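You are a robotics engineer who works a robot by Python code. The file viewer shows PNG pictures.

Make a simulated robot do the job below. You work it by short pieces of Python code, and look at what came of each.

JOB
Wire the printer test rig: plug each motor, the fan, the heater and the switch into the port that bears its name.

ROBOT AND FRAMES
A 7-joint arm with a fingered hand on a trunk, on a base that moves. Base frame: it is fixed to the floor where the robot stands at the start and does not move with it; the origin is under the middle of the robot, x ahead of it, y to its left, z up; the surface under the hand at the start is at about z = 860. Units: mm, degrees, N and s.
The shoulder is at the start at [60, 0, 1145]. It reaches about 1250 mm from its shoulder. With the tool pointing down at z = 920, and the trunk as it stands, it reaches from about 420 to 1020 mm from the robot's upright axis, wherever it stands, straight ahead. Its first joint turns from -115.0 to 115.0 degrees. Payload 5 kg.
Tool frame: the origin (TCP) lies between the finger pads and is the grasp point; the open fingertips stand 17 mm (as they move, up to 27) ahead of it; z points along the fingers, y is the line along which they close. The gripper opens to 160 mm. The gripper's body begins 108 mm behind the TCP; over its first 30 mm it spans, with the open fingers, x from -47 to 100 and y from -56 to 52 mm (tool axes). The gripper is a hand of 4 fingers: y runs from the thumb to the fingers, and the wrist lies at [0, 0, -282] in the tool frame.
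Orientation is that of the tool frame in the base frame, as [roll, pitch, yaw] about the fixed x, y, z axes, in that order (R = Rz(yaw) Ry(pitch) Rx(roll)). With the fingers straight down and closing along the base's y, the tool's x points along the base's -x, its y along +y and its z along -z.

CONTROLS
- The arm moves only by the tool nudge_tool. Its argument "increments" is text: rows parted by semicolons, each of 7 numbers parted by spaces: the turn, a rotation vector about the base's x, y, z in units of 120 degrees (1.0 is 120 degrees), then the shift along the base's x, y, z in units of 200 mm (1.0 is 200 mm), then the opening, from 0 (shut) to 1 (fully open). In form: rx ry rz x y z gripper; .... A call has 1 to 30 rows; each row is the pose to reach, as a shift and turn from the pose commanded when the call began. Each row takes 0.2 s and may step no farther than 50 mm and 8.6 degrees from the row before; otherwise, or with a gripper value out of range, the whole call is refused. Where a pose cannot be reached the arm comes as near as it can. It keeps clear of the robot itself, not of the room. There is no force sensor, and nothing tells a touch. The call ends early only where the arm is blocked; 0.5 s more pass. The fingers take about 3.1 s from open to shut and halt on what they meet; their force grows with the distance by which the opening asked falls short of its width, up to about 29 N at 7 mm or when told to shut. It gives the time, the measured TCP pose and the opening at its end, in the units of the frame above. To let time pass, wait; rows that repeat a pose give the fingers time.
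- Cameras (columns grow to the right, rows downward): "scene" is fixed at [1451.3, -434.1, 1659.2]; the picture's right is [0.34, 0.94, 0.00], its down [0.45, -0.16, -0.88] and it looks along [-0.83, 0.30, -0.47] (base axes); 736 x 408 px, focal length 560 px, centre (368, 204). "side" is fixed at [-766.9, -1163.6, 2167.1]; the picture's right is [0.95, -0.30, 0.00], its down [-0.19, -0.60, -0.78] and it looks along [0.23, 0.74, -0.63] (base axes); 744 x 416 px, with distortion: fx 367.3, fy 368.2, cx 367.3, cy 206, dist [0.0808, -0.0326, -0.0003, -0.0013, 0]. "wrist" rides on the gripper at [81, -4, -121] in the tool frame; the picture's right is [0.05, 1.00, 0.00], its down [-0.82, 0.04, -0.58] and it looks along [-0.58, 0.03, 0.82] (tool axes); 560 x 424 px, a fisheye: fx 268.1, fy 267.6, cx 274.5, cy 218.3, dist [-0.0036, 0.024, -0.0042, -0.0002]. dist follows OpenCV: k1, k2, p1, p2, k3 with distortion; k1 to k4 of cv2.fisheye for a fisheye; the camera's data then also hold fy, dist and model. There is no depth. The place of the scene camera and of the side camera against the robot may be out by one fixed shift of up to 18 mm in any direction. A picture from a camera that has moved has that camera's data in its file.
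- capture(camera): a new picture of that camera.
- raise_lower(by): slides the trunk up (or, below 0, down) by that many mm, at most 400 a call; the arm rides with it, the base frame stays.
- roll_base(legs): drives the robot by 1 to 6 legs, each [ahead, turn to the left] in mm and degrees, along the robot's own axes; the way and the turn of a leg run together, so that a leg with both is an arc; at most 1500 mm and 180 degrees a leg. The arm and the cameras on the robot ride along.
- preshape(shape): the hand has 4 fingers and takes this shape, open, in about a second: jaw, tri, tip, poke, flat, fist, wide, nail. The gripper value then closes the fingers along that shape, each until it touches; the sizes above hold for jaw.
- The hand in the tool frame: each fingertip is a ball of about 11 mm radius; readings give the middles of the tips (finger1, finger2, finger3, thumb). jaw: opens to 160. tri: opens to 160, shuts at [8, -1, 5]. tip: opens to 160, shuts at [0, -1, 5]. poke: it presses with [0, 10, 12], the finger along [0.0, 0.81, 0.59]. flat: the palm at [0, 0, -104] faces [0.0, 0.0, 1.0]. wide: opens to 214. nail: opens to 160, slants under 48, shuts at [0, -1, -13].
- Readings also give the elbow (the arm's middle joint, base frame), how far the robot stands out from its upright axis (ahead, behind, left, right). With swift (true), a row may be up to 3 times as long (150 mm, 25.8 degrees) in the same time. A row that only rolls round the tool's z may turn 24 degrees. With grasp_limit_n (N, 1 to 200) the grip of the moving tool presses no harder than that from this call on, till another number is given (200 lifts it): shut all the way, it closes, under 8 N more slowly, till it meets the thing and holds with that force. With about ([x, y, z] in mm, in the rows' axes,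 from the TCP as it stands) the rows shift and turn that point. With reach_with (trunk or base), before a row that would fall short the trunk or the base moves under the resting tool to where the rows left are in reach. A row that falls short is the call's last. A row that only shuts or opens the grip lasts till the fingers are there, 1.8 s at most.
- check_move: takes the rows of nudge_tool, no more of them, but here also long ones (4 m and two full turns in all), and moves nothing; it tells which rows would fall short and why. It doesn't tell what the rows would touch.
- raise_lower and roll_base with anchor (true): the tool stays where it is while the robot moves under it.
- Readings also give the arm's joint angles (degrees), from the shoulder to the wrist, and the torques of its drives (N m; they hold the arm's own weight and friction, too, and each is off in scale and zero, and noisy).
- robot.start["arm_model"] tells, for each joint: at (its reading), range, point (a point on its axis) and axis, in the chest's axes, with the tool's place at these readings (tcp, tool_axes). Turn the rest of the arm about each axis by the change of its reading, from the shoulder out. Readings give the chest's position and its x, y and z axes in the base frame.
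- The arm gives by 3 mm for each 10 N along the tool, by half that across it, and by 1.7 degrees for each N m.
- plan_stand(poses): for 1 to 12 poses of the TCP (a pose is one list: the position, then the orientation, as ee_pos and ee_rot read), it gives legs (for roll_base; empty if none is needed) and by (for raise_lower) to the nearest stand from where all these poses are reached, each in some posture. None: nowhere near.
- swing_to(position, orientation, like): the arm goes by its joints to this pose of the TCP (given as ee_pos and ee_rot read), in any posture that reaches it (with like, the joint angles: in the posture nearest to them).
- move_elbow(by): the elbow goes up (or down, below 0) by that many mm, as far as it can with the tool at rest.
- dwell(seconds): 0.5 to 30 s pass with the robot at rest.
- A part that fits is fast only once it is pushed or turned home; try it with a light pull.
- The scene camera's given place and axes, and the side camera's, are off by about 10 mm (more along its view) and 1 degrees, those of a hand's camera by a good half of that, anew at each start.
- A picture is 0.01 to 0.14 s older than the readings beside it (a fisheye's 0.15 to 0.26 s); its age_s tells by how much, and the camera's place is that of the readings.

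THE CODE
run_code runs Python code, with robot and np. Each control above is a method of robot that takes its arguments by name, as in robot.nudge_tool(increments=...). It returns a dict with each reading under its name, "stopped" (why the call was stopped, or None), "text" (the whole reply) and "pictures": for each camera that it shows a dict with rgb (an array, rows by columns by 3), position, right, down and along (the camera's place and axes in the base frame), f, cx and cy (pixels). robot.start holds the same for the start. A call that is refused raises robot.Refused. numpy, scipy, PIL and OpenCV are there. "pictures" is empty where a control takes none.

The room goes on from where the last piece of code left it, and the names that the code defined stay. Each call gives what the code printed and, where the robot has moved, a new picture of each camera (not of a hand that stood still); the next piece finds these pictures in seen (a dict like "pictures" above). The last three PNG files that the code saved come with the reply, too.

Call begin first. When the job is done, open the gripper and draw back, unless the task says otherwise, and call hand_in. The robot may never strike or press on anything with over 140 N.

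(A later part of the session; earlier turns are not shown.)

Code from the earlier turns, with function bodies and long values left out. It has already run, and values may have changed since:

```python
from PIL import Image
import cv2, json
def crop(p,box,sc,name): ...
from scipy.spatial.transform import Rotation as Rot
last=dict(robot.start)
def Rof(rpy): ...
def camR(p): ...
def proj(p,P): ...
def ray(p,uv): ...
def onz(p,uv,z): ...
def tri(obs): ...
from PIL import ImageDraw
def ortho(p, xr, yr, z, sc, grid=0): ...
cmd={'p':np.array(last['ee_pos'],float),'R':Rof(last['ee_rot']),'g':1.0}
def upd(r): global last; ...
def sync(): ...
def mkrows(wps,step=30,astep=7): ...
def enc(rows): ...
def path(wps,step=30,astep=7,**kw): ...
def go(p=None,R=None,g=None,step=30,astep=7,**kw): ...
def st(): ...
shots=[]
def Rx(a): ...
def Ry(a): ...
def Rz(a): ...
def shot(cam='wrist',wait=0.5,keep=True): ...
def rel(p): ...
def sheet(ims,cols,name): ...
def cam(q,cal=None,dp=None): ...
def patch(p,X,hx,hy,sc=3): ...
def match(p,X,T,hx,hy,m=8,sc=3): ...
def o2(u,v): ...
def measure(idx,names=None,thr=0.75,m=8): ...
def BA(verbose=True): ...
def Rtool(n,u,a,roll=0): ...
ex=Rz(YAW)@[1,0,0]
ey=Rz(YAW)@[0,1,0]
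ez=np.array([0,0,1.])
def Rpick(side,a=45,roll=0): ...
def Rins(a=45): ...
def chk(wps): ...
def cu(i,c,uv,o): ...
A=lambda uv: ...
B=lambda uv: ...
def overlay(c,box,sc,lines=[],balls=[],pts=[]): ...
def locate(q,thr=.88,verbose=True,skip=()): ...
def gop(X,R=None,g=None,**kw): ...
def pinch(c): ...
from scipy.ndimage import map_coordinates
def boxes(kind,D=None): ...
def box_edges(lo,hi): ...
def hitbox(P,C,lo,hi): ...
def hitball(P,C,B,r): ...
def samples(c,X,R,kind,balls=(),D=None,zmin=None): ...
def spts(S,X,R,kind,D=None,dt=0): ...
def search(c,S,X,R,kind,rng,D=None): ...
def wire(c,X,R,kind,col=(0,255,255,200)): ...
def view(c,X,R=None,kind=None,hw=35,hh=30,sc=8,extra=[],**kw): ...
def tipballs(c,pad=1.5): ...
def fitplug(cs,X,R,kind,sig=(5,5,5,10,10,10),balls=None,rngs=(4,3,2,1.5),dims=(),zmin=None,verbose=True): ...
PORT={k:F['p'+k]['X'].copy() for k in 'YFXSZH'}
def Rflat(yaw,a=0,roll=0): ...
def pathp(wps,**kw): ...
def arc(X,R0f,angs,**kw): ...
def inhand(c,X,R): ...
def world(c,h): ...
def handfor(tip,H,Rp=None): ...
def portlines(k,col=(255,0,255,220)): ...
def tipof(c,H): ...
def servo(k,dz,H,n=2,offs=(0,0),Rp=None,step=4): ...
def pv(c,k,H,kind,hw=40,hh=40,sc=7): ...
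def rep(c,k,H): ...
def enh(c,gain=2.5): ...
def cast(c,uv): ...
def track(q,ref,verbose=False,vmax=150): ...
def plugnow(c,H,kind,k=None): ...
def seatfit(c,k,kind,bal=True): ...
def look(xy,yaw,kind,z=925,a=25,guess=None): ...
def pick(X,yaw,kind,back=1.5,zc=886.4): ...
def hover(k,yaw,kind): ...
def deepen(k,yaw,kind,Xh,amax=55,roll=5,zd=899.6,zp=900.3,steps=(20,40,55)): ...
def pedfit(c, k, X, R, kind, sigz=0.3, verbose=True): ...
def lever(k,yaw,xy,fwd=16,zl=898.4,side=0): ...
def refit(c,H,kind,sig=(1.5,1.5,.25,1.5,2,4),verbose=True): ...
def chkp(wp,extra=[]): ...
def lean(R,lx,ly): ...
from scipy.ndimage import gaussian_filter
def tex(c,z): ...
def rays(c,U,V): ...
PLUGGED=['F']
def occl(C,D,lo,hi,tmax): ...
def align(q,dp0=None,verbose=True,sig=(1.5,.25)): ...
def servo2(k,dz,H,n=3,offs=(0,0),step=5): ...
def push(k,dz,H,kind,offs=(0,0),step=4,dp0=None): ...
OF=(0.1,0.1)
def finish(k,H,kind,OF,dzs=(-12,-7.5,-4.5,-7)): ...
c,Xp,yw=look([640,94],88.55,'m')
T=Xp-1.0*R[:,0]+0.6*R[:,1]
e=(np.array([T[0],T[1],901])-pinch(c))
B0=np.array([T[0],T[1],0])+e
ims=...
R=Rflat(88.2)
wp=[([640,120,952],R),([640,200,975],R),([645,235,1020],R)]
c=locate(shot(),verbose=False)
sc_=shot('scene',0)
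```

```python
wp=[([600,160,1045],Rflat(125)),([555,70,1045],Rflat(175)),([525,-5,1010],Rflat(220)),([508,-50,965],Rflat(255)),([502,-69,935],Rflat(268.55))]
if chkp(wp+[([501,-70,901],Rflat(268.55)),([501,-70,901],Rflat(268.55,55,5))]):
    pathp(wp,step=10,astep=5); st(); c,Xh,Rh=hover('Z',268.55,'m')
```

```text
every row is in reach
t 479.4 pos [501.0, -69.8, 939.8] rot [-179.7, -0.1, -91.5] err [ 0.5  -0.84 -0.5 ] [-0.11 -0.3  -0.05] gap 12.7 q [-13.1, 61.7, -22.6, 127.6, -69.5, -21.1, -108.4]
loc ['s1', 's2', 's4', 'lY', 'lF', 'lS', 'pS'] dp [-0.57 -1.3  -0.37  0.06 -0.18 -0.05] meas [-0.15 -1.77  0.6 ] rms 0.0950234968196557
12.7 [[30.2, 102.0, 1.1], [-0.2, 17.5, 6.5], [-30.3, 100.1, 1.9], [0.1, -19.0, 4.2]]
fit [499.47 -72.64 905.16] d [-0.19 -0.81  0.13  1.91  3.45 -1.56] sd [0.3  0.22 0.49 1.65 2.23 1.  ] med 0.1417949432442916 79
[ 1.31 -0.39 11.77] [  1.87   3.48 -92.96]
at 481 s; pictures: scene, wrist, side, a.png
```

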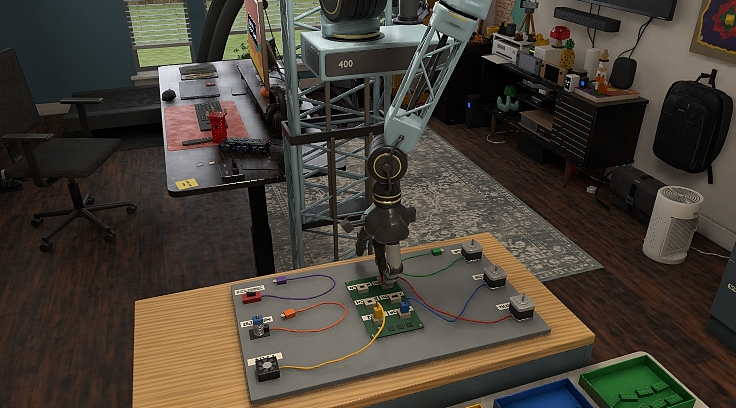

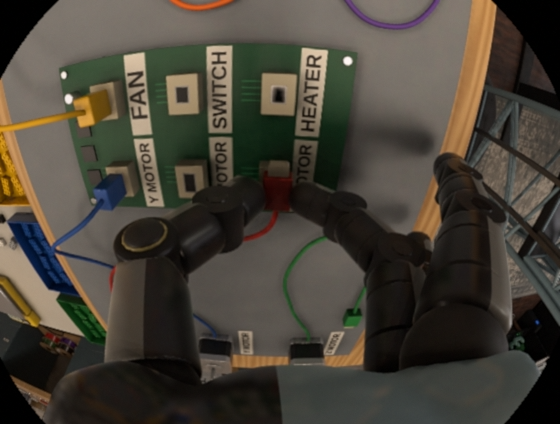

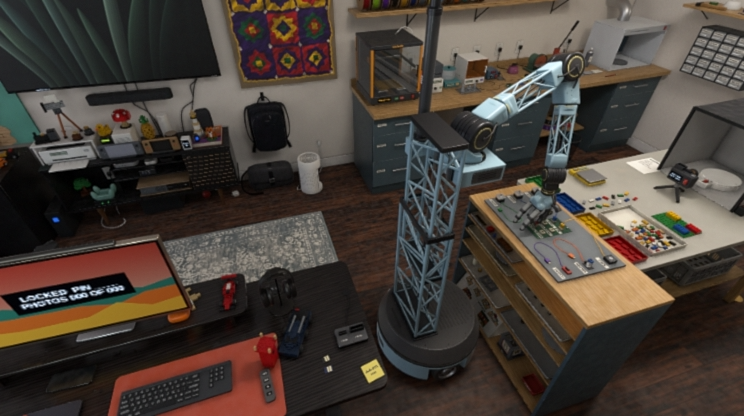

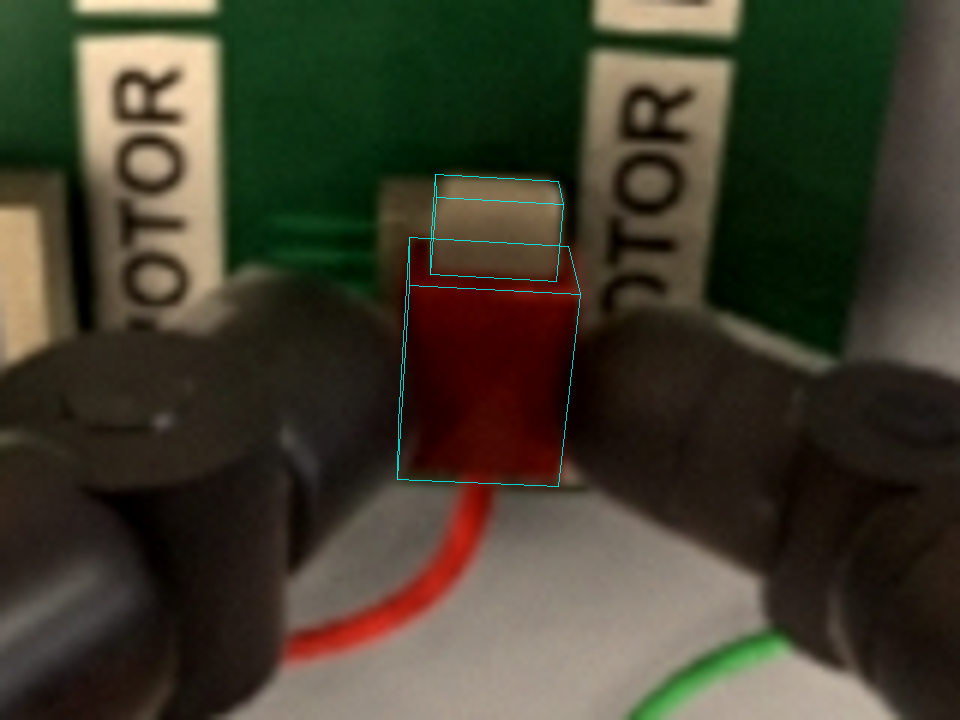

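```python
c,xy,Xt=deepen('Z',268.55,'m',Xh,zd=900.6,zp=900.5)
X,R,H=pedfit(c,'Z',Xt+[0,0,2],Rz(268.55)@Ry(-8),'m')
sheet([view(c,X,hw=30,hh=36,sc=9),view(c,X,R,'m',hw=30,hh=36,sc=9)],2,'b.png')
```

```text
deep [502.64 -69.83 903.11] 13.1 [-0.08, -32.67, -4.21, 2.8, -0.35, 0.02, 0.38]
20 [502.4  -69.41 900.43] 11.8 [[30.2, 102.0, 1.1], [-0.2, 14.8, 6.4], [-30.3, 100.1, 1.9], [0.0, -16.8, 3.2]] [-0.01, -36.52, -7.62, 2.73, -0.25, 0.62, 0.49]
40 [502.55 -68.87 900.37] 10.1 [[30.2, 100.6, 2.3], [-0.1, 13.8, 5.0], [-30.3, 100.1, 1.9], [0.5, -16.2, 3.9]] [-0.38, -37.09, -7.58, 2.78, -0.32, 1.25, 0.43]
55 [502.49 -69.19 900.51] 10.1 [[30.2, 100.6, 2.3], [-0.1, 13.8, 5.0], [-30.3, 100.1, 1.9], [0.5, -16.2, 3.9]] [-0.58, -38.48, -7.51, 3.01, -0.38, 1.43, 0.4]
free [500.85 -69.48 901.68] [ -3.64  -8.48 -91.2 ] low 0.832219097804682
ped [500.69 -69.88 900.93] [ -4.01  -8.43 -90.96] low 0.03818278153607935 alpha 46.576776985194996 skew 0.09691055399543666 pinch in plug [-0.77  1.8  -0.18]
at 491 s; pictures: scene, wrist, side, a.png, b.png
```

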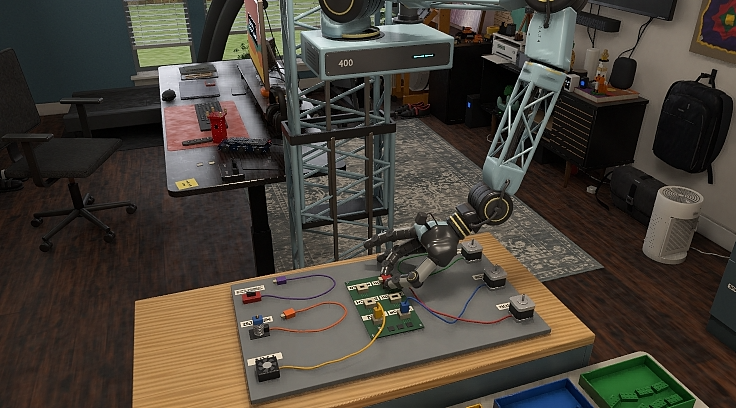

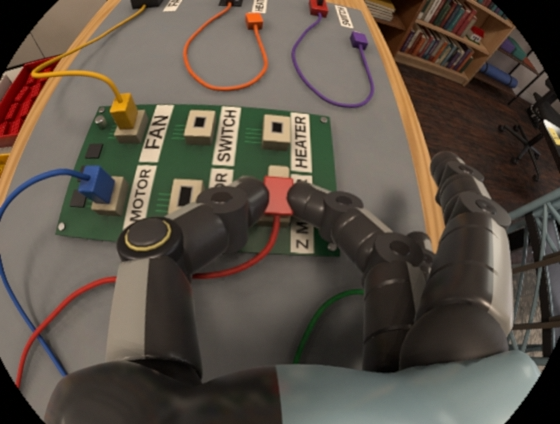

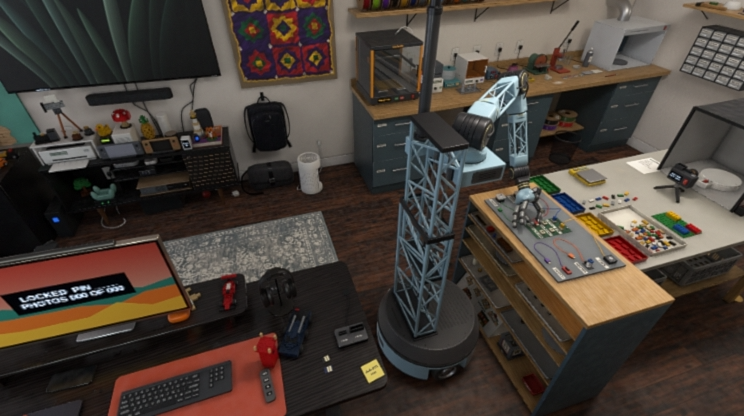

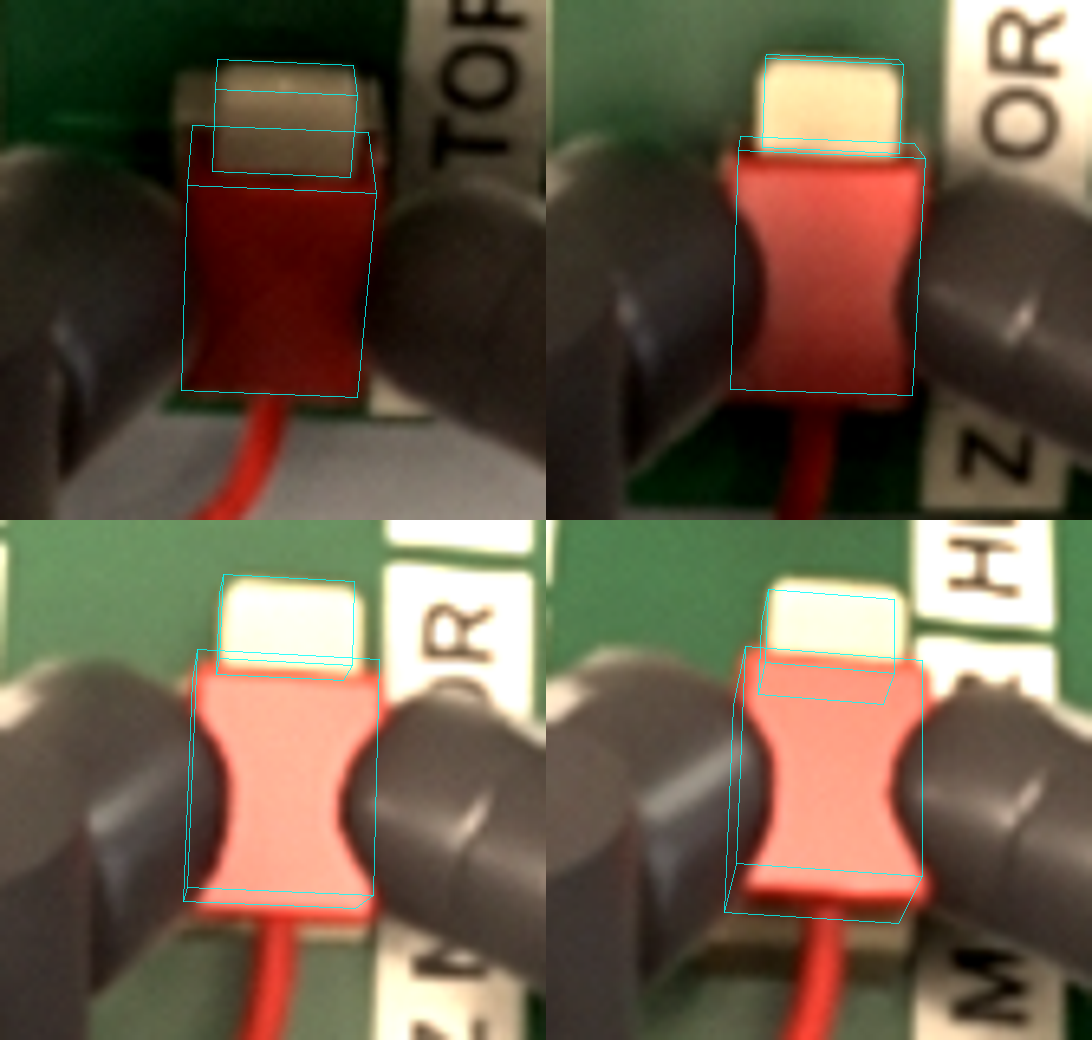

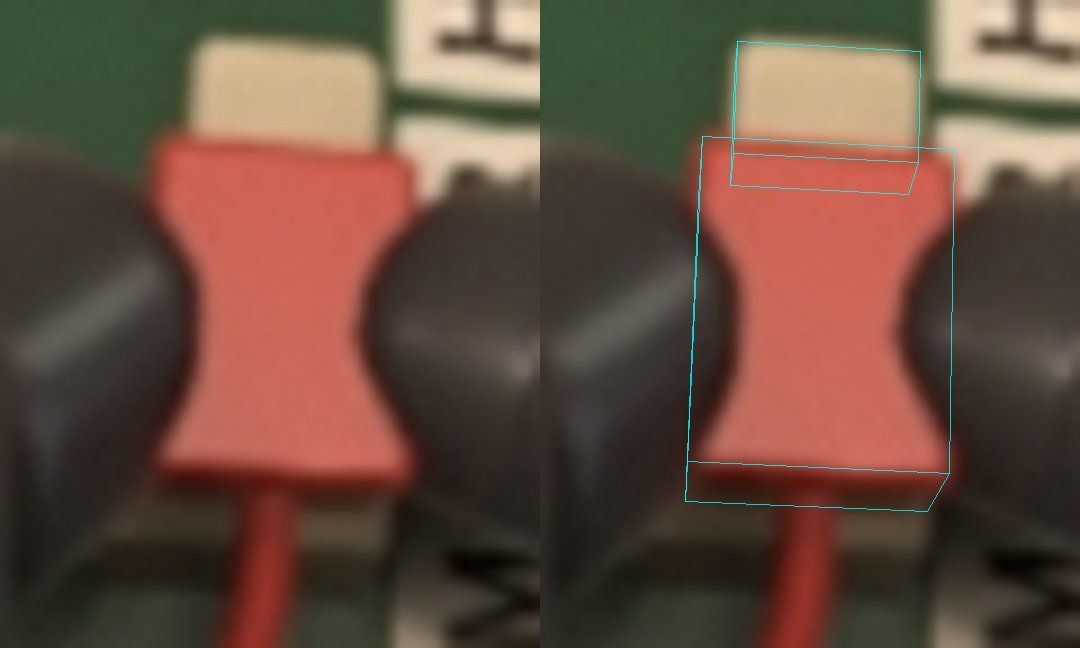

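```python
c=lever('Z',268.55,xy,fwd=17,zl=897.8,side=0.5)
X,R=world(c,H); X,R,H=pedfit(c,'Z',X,R@Ry(6),'m'); i0=view(c,X,R,'m',hw=30,hh=36,sc=9)
go(cmd['p']+[0,0,5],step=2); go(g=.03,grasp_limit_n=12); c=locate(shot(wait=1)); print(c['gap']); H=refit(c,H,'m'); st()
sheet([i0,view(c,*world(c,H),'m',hw=30,hh=36,sc=9)],2,'a.png')
P,R=handfor(PORT['X']+[0,0,18],H); print(P,R[:,2],R[:,1])
wp=[([510,-75,935],cmd['R']),([540,-50,945],Rflat(245,10)),([555,-55,945],Rflat(210,-15)),([560,-60,942],R)]
chkp(wp,[(P,R),(P-[0,0,28],R)])
```

```text
up [501.83 -86.68 903.52] 10.1
down [502.05 -85.95 898.4 ] 10.5 [-0.01, -36.75, -7.85, 3.26, -0.1, 1.2, 0.49]
free [499.98 -86.61 899.13] [ -2.49  -0.4  -89.16] low -0.15563590684780593
ped [500.01 -86.55 899.25] [ -2.35  -0.32 -89.17] low 0.0009788245113213634 alpha 54.53844034943697 skew -2.3546125127337296 pinch in plug [-0.58  2.09 -0.77]
loc ['s1', 's3', 's4', 'lF', 'lS', 'pS', 'pH'] dp [ 0.06 -1.33 -0.44 -0.05 -0.   -0.07] meas [ 0.15 -0.4   0.04] rms 0.1159321415188809
8.5
fit [500.42 -87.43 903.18] d [ 0.02  0.55 -0.01  0.29 -1.22 -0.17] sd [0.15 0.16 0.24 1.2  0.83 0.67] med 0.1377586027081401 67
alpha 53.32404878310239 skew -2.1223669430745282 roll 3.2723303575331646 pinch in plug [-0.62  1.53 -0.75]
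t 499.6 pos [500.9, -81.5, 906.0] rot [171.5, -54.6, -84.5] err [ 0.15 -0.4   0.04] [ 0.1  -0.09 -0.  ] gap 8.5 q [-38.9, 80.6, -20.8, 110.0, -44.8, 33.4, -105.3]
[553.64 -71.77 934.1 ] [ 0.6   0.05 -0.8 ] [-0.03  1.    0.04]
every row is in reach
at 500 s; pictures: scene, wrist, side, a.png
```

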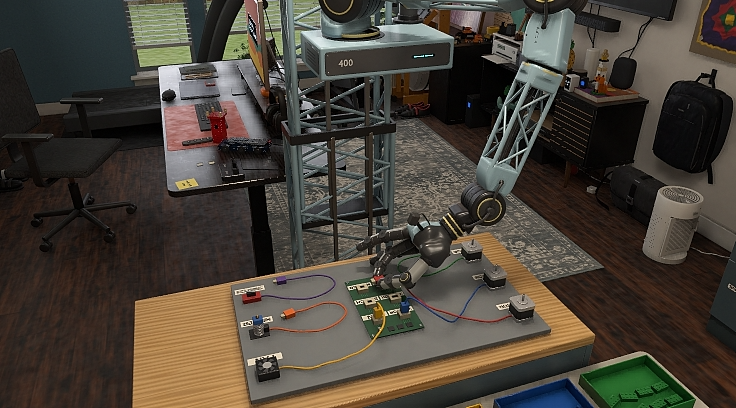

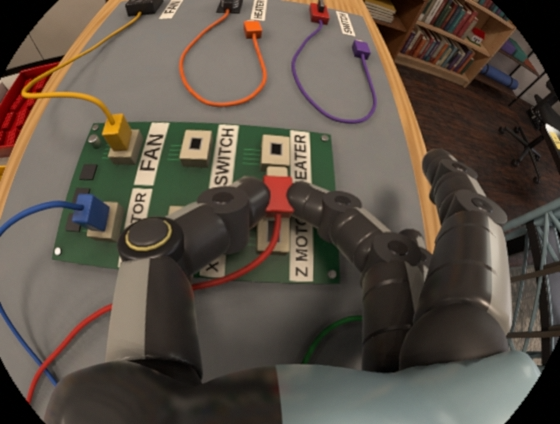

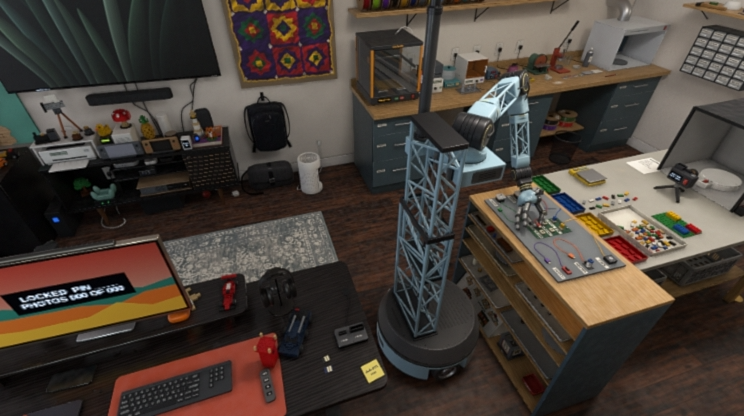

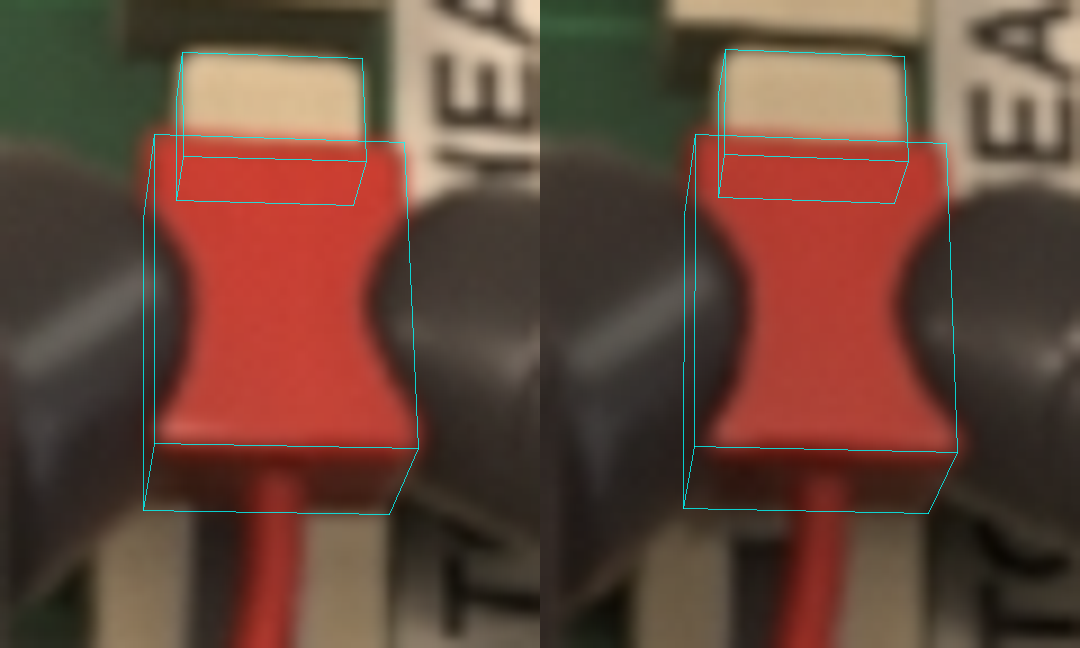

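```python
pathp(wp,step=8,astep=5); r=go(P,R,step=6); st(); c=align(shot()); print(c['gap']); H=refit(c,H,'m')
sheet([view(enh(c,1.5),*world(c,H),'m',hw=30,hh=36,sc=9),pv(enh(c,1.5),'X',H,'m',hw=45,hh=54,sc=6)],2,'a.png')
```

```text
t 508.3 pos [553.9, -73.2, 933.8] rot [177.5, 36.8, -179.8] err [ 0.26 -1.43 -0.3 ] [-0.12 -0.15 -0.13] gap 8.5 q [16.8, 68.5, 1.7, 135.0, -12.8, -59.0, -97.7]
align [-0.38 -1.02 -0.02 -0.07 -0.   -0.  ] [('Y', 373, 0.37), ('F', 665, 0.28), ('X', 1825, 0.53), ('S', 1718, 0.28), ('Z', 4075, 0.44), ('H', 3796, 0.34)] meas [ 0.26 -1.53 -0.2 ]
8.5
fit [555.75 -72.49 929.01] d [ 0.14  0.   -0.    0.29  0.52  0.16] sd [0.15 0.17 0.24 1.32 0.85 0.87] med 0.18927220731825026 67
alpha 53.8333711801233 skew -2.3094089418006774 roll 3.54174704492763 pinch in plug [-0.75  1.53 -0.77]
at 509 s; pictures: scene, wrist, side, a.png
```

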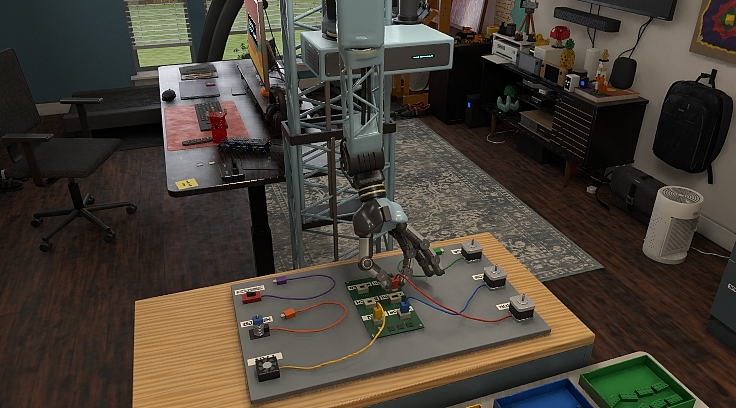

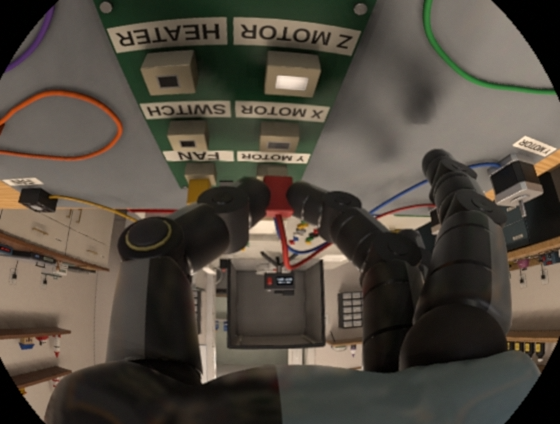

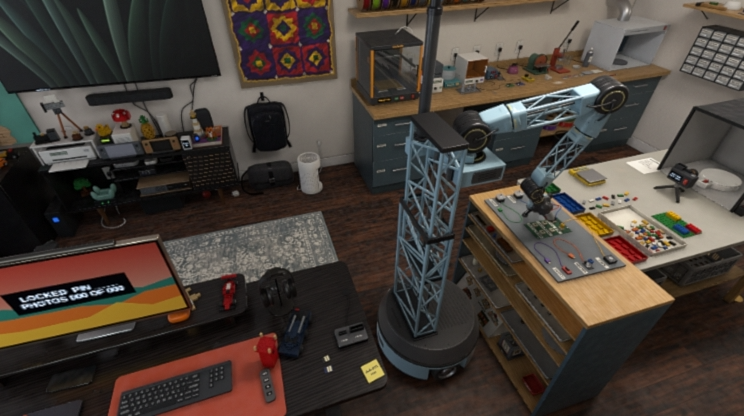

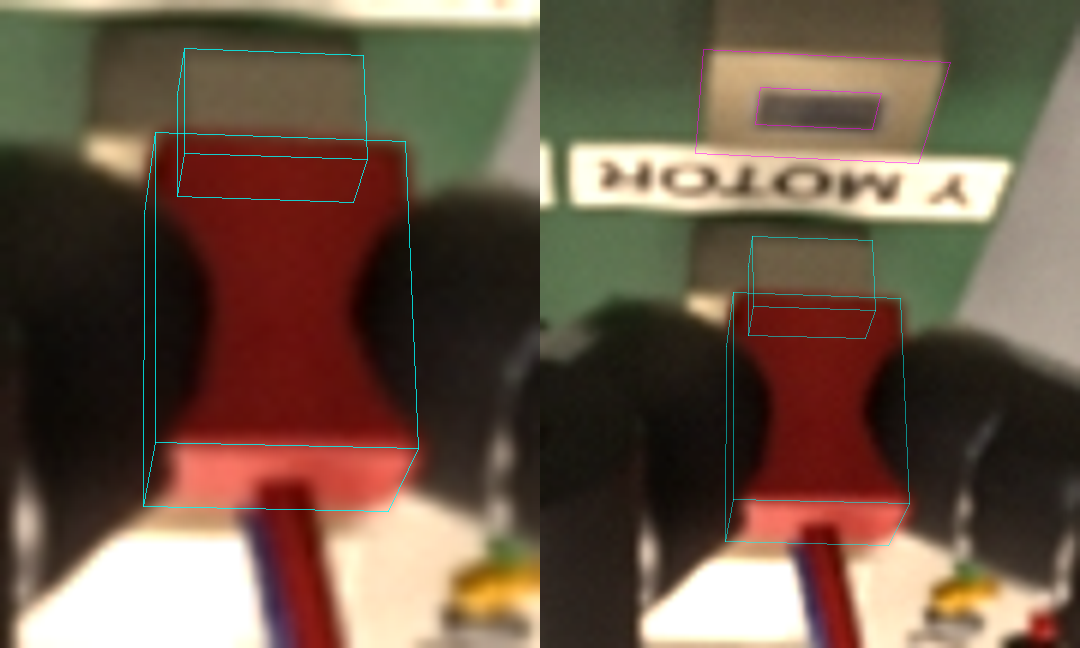

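```python
def setroll(H,target):
    for sgn in (1,-1):
        cur=np.degrees(np.arcsin(H[1][1,2])); R2=H[1]@Rx(sgn*(target-cur))
        if abs(np.degrees(np.arcsin(R2[1,2]))-target)<.2:
            pv_=np.array([0,0,4.5]); return H[0]+H[1]@pv_-R2@pv_,R2
H=setroll(H,1.5)
servo.corr=-c['dp'][:3]
c=servo2('X',2.5,H,offs=OF); ims=[pv(enh(c,2.2),'X',H,'m',hw=36,hh=36,sc=7.5)]
for dz in [0.5,-1.5,-3.5]:
    c,im=push('X',dz,H,'m',OF); ims.append(im)
sheet(ims,2,'a.png')
```

```text
tip rel [-0.04 -0.08  2.45] dp [-0.54 -1.19 -0.08 -0.   -0.04  0.04] corr [0.38 1.02 0.02] [-36.89, 0.59, 5.72]
dz 0.5 rigid tip [ 0.24 -0.05  0.69] defl [ 0.14 -0.09  0.19] gap 8.5 tq [-35.5, 0.79, 5.3] | fit tip [-0.6  -0.34  0.85] ang [ 1.1  -2.21  0.84]
dz -1.5 rigid tip [ 0.45 -0.21 -1.01] defl [ 0.34 -0.2   0.49] gap 8.0 tq [-34.71, 0.82, 5.02] | fit tip [-0.01 -0.33 -0.73] ang [ 0.74 -1.22  0.31]
dz -3.5 rigid tip [ 0.49 -0.27 -2.36] defl [ 0.38 -0.26  1.14] gap 8.1 tq [-32.85, 0.64, 5.52] | fit tip [ 0.06 -0.45 -1.86] ang [ 0.14 -1.05  0.17]
at 514 s; pictures: scene, wrist, side, a.png
```

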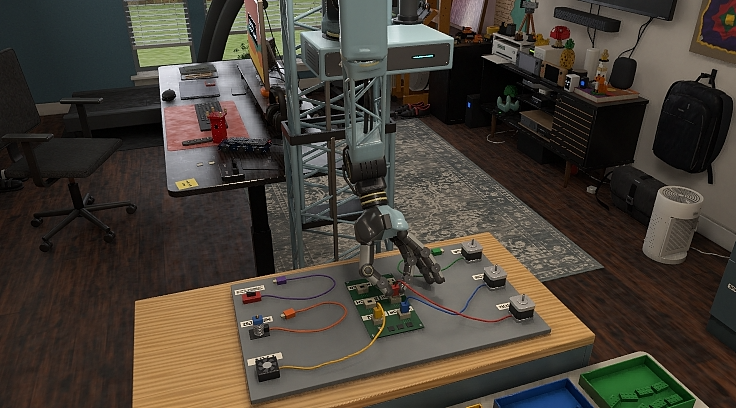

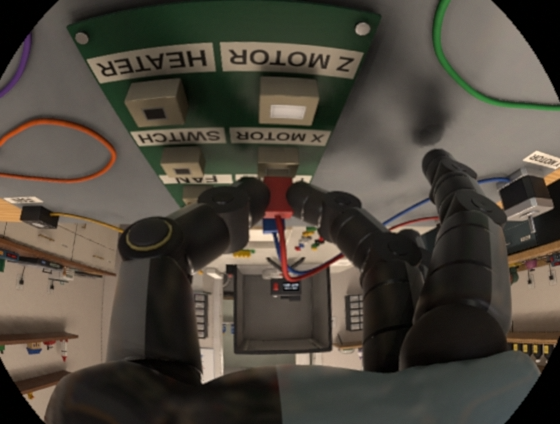

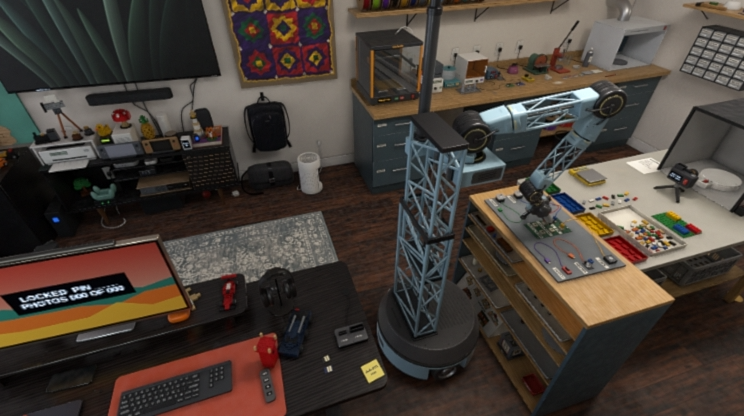

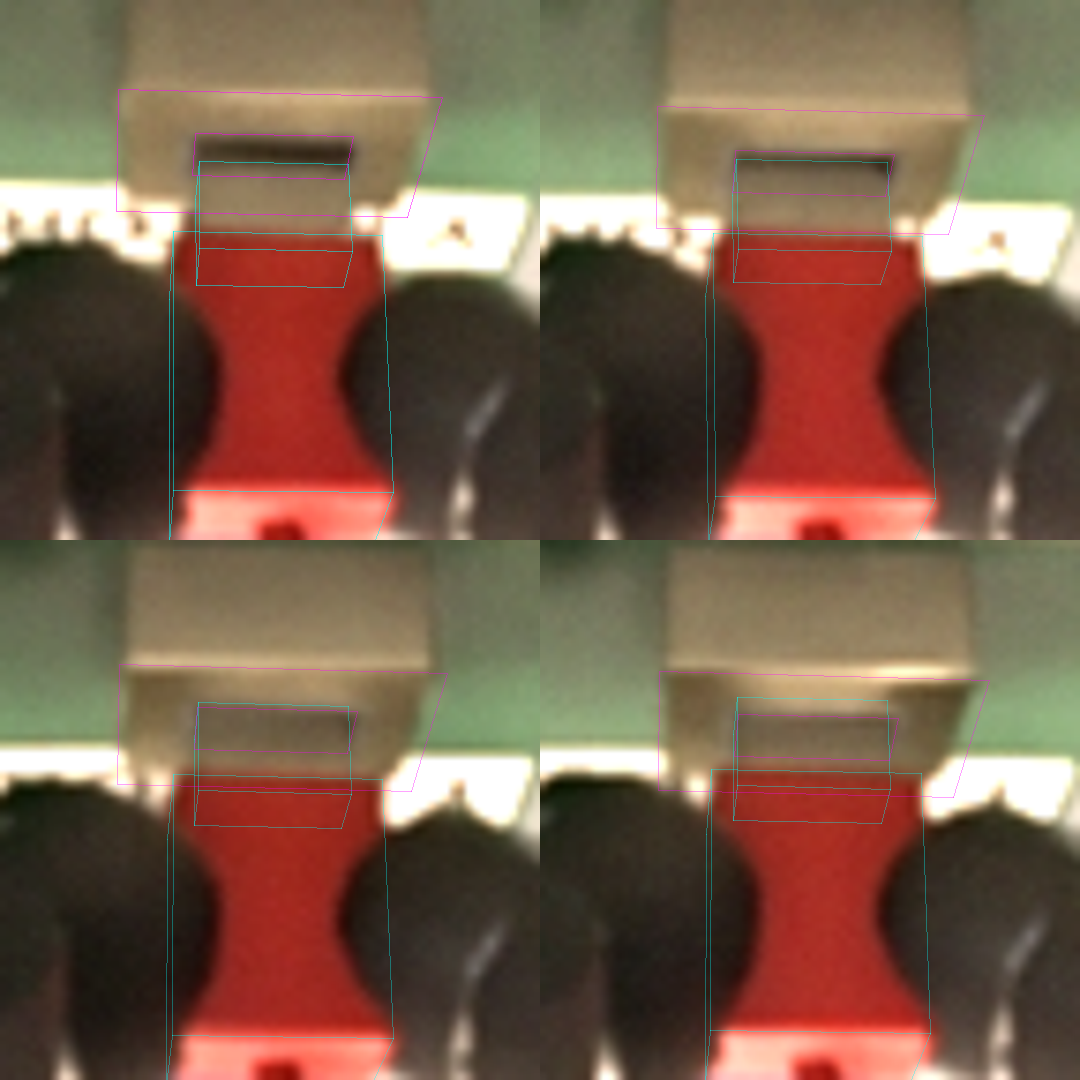

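```python
ims=[]
for dz in [-5.5,-7,-8.5,-10]:
    c,im=push('X',dz,H,'m',(0.1,0.2)); ims.append(im)
    if c['dp'][2]+servo.corr[2]>5.5: break
sheet(ims,2,'a.png'); print(c['tips'])
```

```text
dz -5.5 rigid tip [ 0.47 -0.31 -3.69] defl [ 0.36 -0.41  1.81] gap 8.4 tq [-31.62, 1.71, 5.06] | fit tip [ 0.23 -0.41 -2.87] ang [ 0.31 -0.59 -0.38]
dz -7.0 rigid tip [ 0.43 -0.32 -4.6 ] defl [ 0.32 -0.43  2.4 ] gap 8.2 tq [-31.36, 0.28, 5.14] | fit tip [ 0.03 -0.76 -3.52] ang [ 0.03 -1.08  0.42]
dz -8.5 rigid tip [ 0.1  -0.19 -6.54] defl [-0.01 -0.26  1.96] gap 8.2 tq [-32.84, 0.45, 5.97] | fit tip [-0.03 -0.75 -5.41] ang [-0.1  -0.21  0.75]
dz -10.0 rigid tip [ 0.39 -0.06 -6.98] defl [ 0.28 -0.19  3.02] gap 8.6 tq [-31.49, 0.4, 6.41] | fit tip [-0.14 -0.71 -5.85] ang [ 0.21 -1.27  0.77]
[[30.2, 95.0, 4.2], [-0.3, 13.1, 5.1], [-30.0, 94.2, 3.4], [-0.1, -14.7, 4.1]]
at 518 s; pictures: scene, wrist, side, a.png
```

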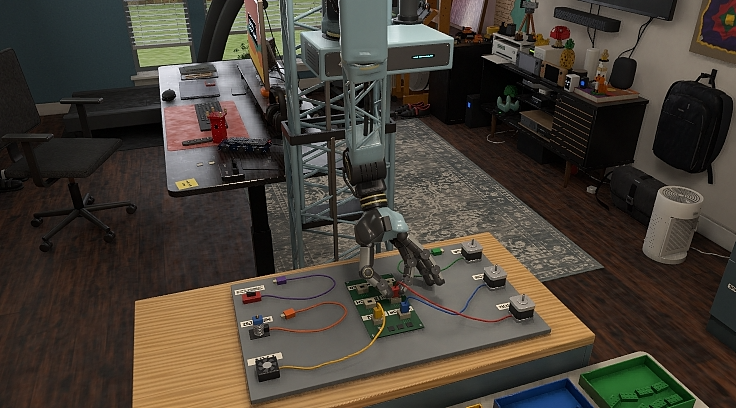

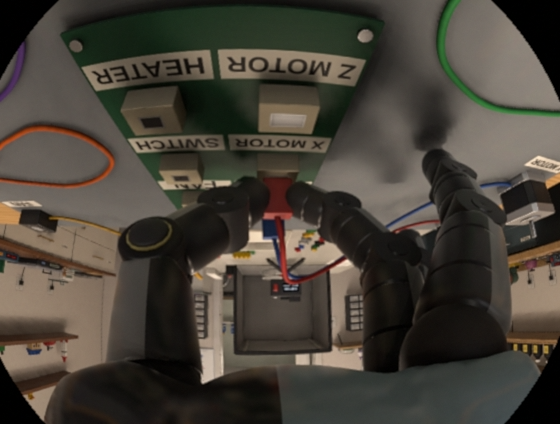

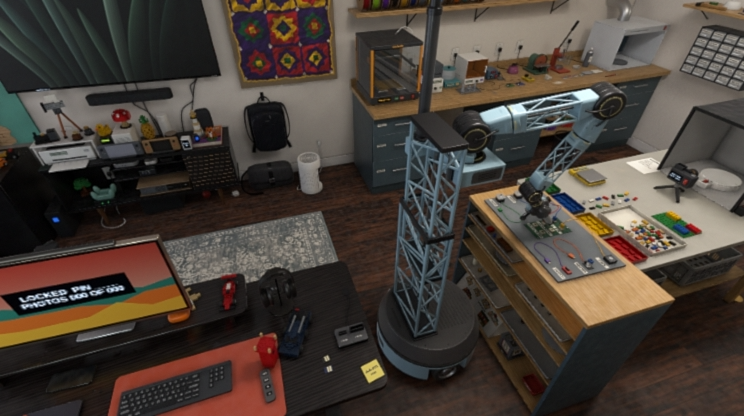

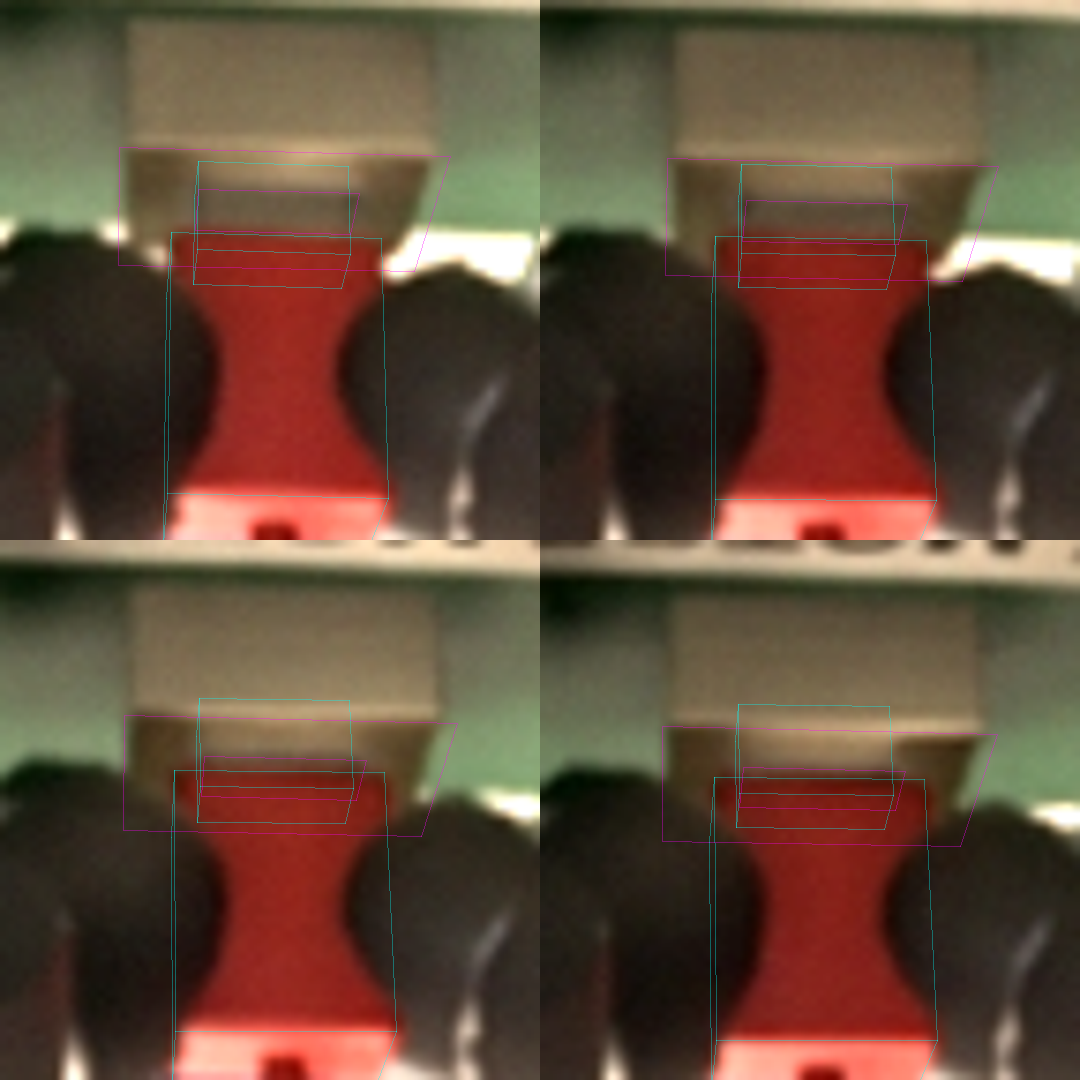

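```python
def repress(k,kind,a=56,h=15.5,seq=(0,-3,-5.5,0,1.5,0),roll=0):
    go(cmd['p']+[0,0,2.5],step=1.5); go(g=.16); c=align(shot(wait=1),shots[-2]['dp'],verbose=False); print('released',seatfit(c,k,kind)[2])
    ims=[view(enh(c,2.2),PORT[k]+[0,0,9],hw=30,hh=36,sc=7)]
    gop(PORT[k]+[0,-.3,h]+servo.corr,Rtool(-ez,-ex,a),step=2,astep=3); c=align(shot(),shots[-2]['dp'],verbose=False); d0=c['dp'][:3].copy()
    go(g=.03,grasp_limit_n=15); p0=cmd['p'].copy()
    for dz in seq:
        go(p0+[0,0,dz],step=1.5); c=align(shot(),shots[-2]['dp'],verbose=False,sig=(4,.3)); print(dz,'defl',c['dp'][:3]-d0,'seat',seatfit(c,k,kind)[2],c['gap'],last['joint torques'][1:4])
        if dz in(min(seq),max(seq)): ims.append(view(enh(c,2.2),PORT[k]+[0,0,9],hw=30,hh=36,sc=7))
    go(g=.17); c=align(shot(wait=1),shots[-2]['dp'],verbose=False); print('final',seatfit(c,k,kind)[2]); ims.append(view(enh(c,2.2),PORT[k]+[0,0,9],hw=30,hh=36,sc=7))
    sheet(ims,4,'a.png')
    if k not in PLUGGED: PLUGGED.append(k)
    return c
c=repress('X','m')
```

```text
released [-0.22 -0.23  3.03]
0 defl [ 0.1  -0.01 -0.1 ] seat [-0.05  0.35 -1.26] 12.5 [-36.11, 1.68, 5.6]
-3 defl [0.86 0.06 0.92] seat [-0.06  0.94  2.24] 12.6 [-32.59, 1.14, 5.69]
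-5.5 defl [0.9  0.01 1.59] seat [-0.1   0.87  0.68] 13.0 [-31.61, 1.02, 4.96]
0 defl [ 0.02  0.05 -0.1 ] seat [-0.06  1.1   2.95] 12.3 [-38.59, 1.08, 4.38]
1.5 defl [ 0.4   0.17 -0.09] seat [-0.07  0.49 -0.24] 12.4 [-39.36, 1.32, 5.31]
0 defl [0.67 0.29 0.3 ] seat [-0.05  0.64 -1.12] 12.4 [-36.51, 1.38, 5.67]
final [-0.12  0.85 -1.09]
at 535 s; pictures: scene, wrist, side, a.png
```

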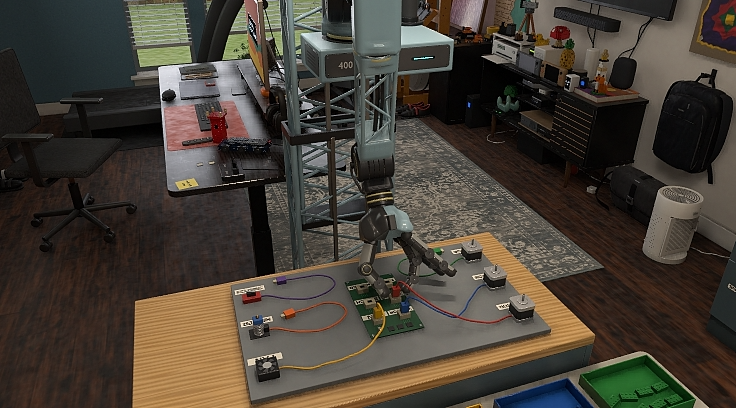

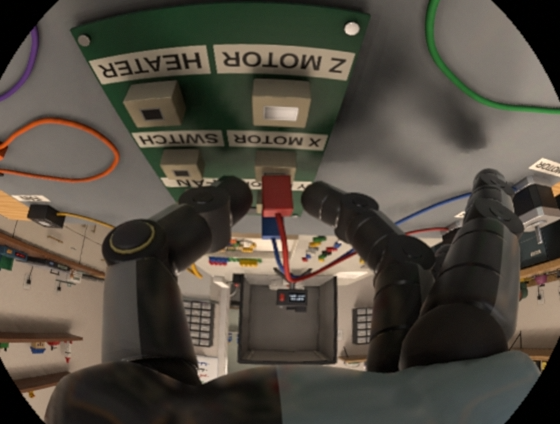

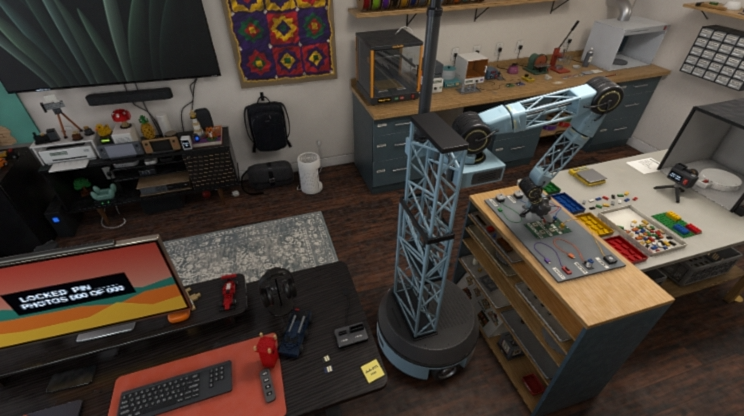

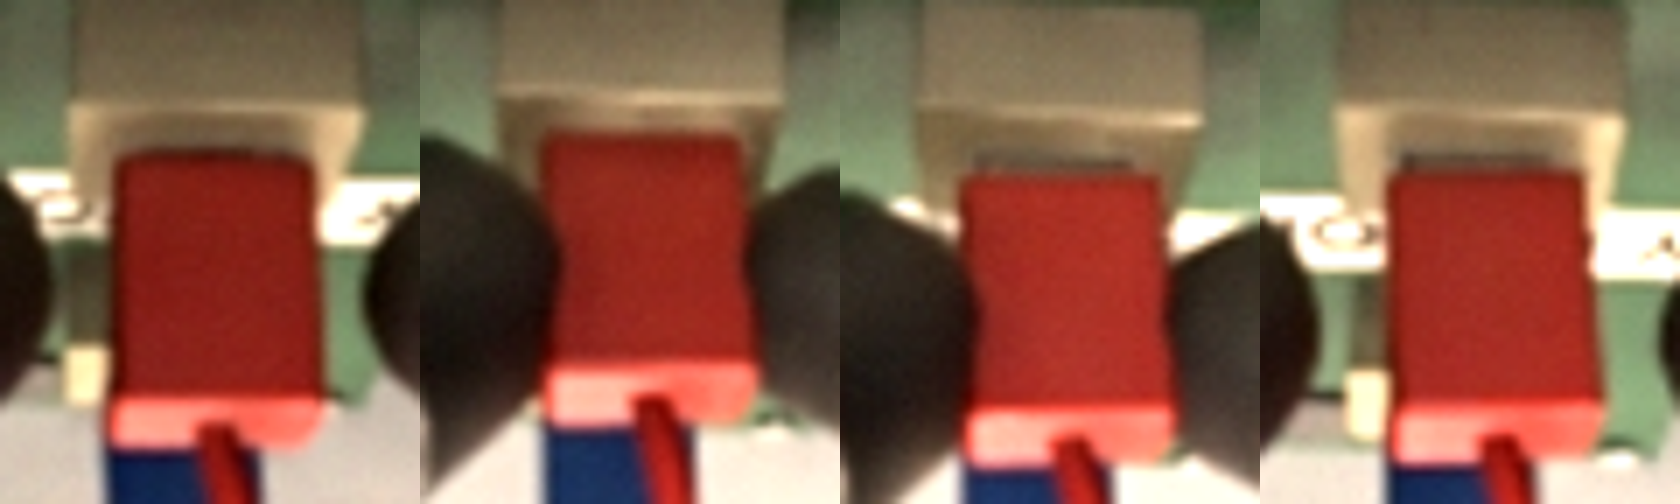

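```python
def topz(c,k,show=False):
    # height of the plug's rear edge over the port top, on the plug's near face; and of the port's own near edge as a check
    out=[]
    for dx,z0,z1,ys in [(-6,18.5,25.5,[-5.5,-4.5,-3.5,3.5,4.5,5.5]),(-9.5,-2.5,1.2,[-10,-9,9,10])]:
        zs=np.arange(z0,z1,.1); Pp=PORT[k]+ex*dx+np.array(ys)[:,None,None]*ey+zs[None,:,None]*ez
        uv=proj(c,Pp); g=cv2.cvtColor(c['rgb'],cv2.COLOR_RGB2GRAY).astype(float)
        pr=map_coordinates(g,[uv[...,1],uv[...,0]],order=3).mean(0); d=np.gradient(gaussian_filter(pr,2)); out.append(zs[d.argmax()])
    return np.array(out)
n=len(shots)
print('red',[topz(cam(q),'X') for q in shots[-9:]])
for i,q in enumerate(shots):
    if 'dp' in q and abs(q['cp'][0]-607)<6 and q['cR'][0,2]>.45 and q['cp'][2]<917 and q['gap']>12.2:
        k='F' if q['cp'][1]<-100 else 'Y'; q2=dict(q); c=align(q2,verbose=False,sig=(4,.3)); print(i,k,q['gap'],q['cp'][2].round(1),topz(c,k))
```

```text
red [array([24.,  0.]), array([24.3,  0.1]), array([25. , -0.2]), array([23.2, -1.3]), array([21.3, -1.6]), array([24.1,  0.2]), array([25.1, -0.3]), array([24.8, -0.8]), array([24.8,  0.1])]
92 F 25.3 909.1 [21.4 -0.8]
94 F 26.0 912.4 [21.4 -0.7]
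95 F 14.1 912.4 [21.6 -0.9]
96 F 13.7 909.4 [20.9 -2.2]
97 F 13.7 906.9 [19.3 -2.5]
98 F 13.4 912.4 [21.5 -0.7]
99 F 13.3 913.9 [21.9 -0.1]
100 F 12.7 914.9 [22.5 -0.2]
101 F 12.7 912.4 [21.3 -1. ]
102 F 28.2 912.4 [21.1 -0.5]
126 Y 12.5 904.3 [20.7  0.6]
127 Y 12.3 908.8 [22.5 -1.5]
130 Y 27.0 909.3 [23.3 -0.3]
at 535 s; pictures: none, as the robot has not moved
```

```python
def al(q,**kw):
    return align(q,np.r_[q['tp']-q['cp']+[-.6,0,-.1],0,0,0],verbose=False,sig=(6,.3),**kw)
def strip(c,k,gain=2.2,dx=-6):
    ys=np.arange(-15,15,.08); zs=np.arange(28,-8,-.08); Pp=PORT[k]+ex*dx+ys[None,:,None]*ey+zs[:,None,None]*ez
    uv=proj(c,Pp).astype(np.float32); im=Image.fromarray(cv2.remap(enh(c,gain)['rgb'],uv[...,0],uv[...,1],cv2.INTER_CUBIC)); d=ImageDraw.Draw(im,'RGBA')
    for z in (0,2,21,23): d.line([(0,(28-z)/.08),(im.width,(28-z)/.08)],fill=(0,255,255,120)); d.text((2,(28-z)/.08-10),str(z),fill=(255,255,0))
    return im
def presstest(k,seq,lim=20):
    c=al(shot()); d0=c['dp'][:3].copy(); ims=[strip(c,k)]; print('before',topz(c,k),d0)
    go(g=.03,grasp_limit_n=lim); p0=cmd['p'].copy()
    for dz in seq:
        go(p0+[0,0,dz],step=1.5); c=al(shot()); print(dz,'defl',c['dp'][:3]-d0,'top',topz(c,k),c['gap'],last['joint torques'][1:4]); ims.append(strip(c,k))
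    go(g=.17); c=al(shot(wait=1)); print('after',topz(c,k)); ims.append(strip(c,k))
    sheet(ims,4,'a.png'); return c
c=presstest('X',[-4,-6.5,-9,-2.5,0,-2.5])
```

```text
before [24.5 -0.1] [-0.11 -0.89  0.04]
-4 defl [-0.72  0.38  2.9 ] top [24.7 -0.7] 12.3 [-32.09, 0.53, 5.7]
-6.5 defl [-0.49  0.14  3.23] top [22.7 -1. ] 12.4 [-30.47, 1.51, 5.89]
-9 defl [-0.33  0.02  4.77] top [21.8 -1.1] 12.9 [-27.41, 0.5, 6.31]
-2.5 defl [-0.14  0.08 -0.48] top [22.4 -1.3] 12.3 [-36.98, 0.93, 3.74]
0 defl [-0.41  0.35 -1.57] top [22.9 -0.9] 12.0 [-39.97, 0.31, 5.24]
-2.5 defl [-0.21  0.39  0.55] top [23.4 -1.1] 12.0 [-36.31, 0.33, 4.87]
after [22.9 -0.9]
at 547 s; pictures: scene, wrist, side, a.png
```

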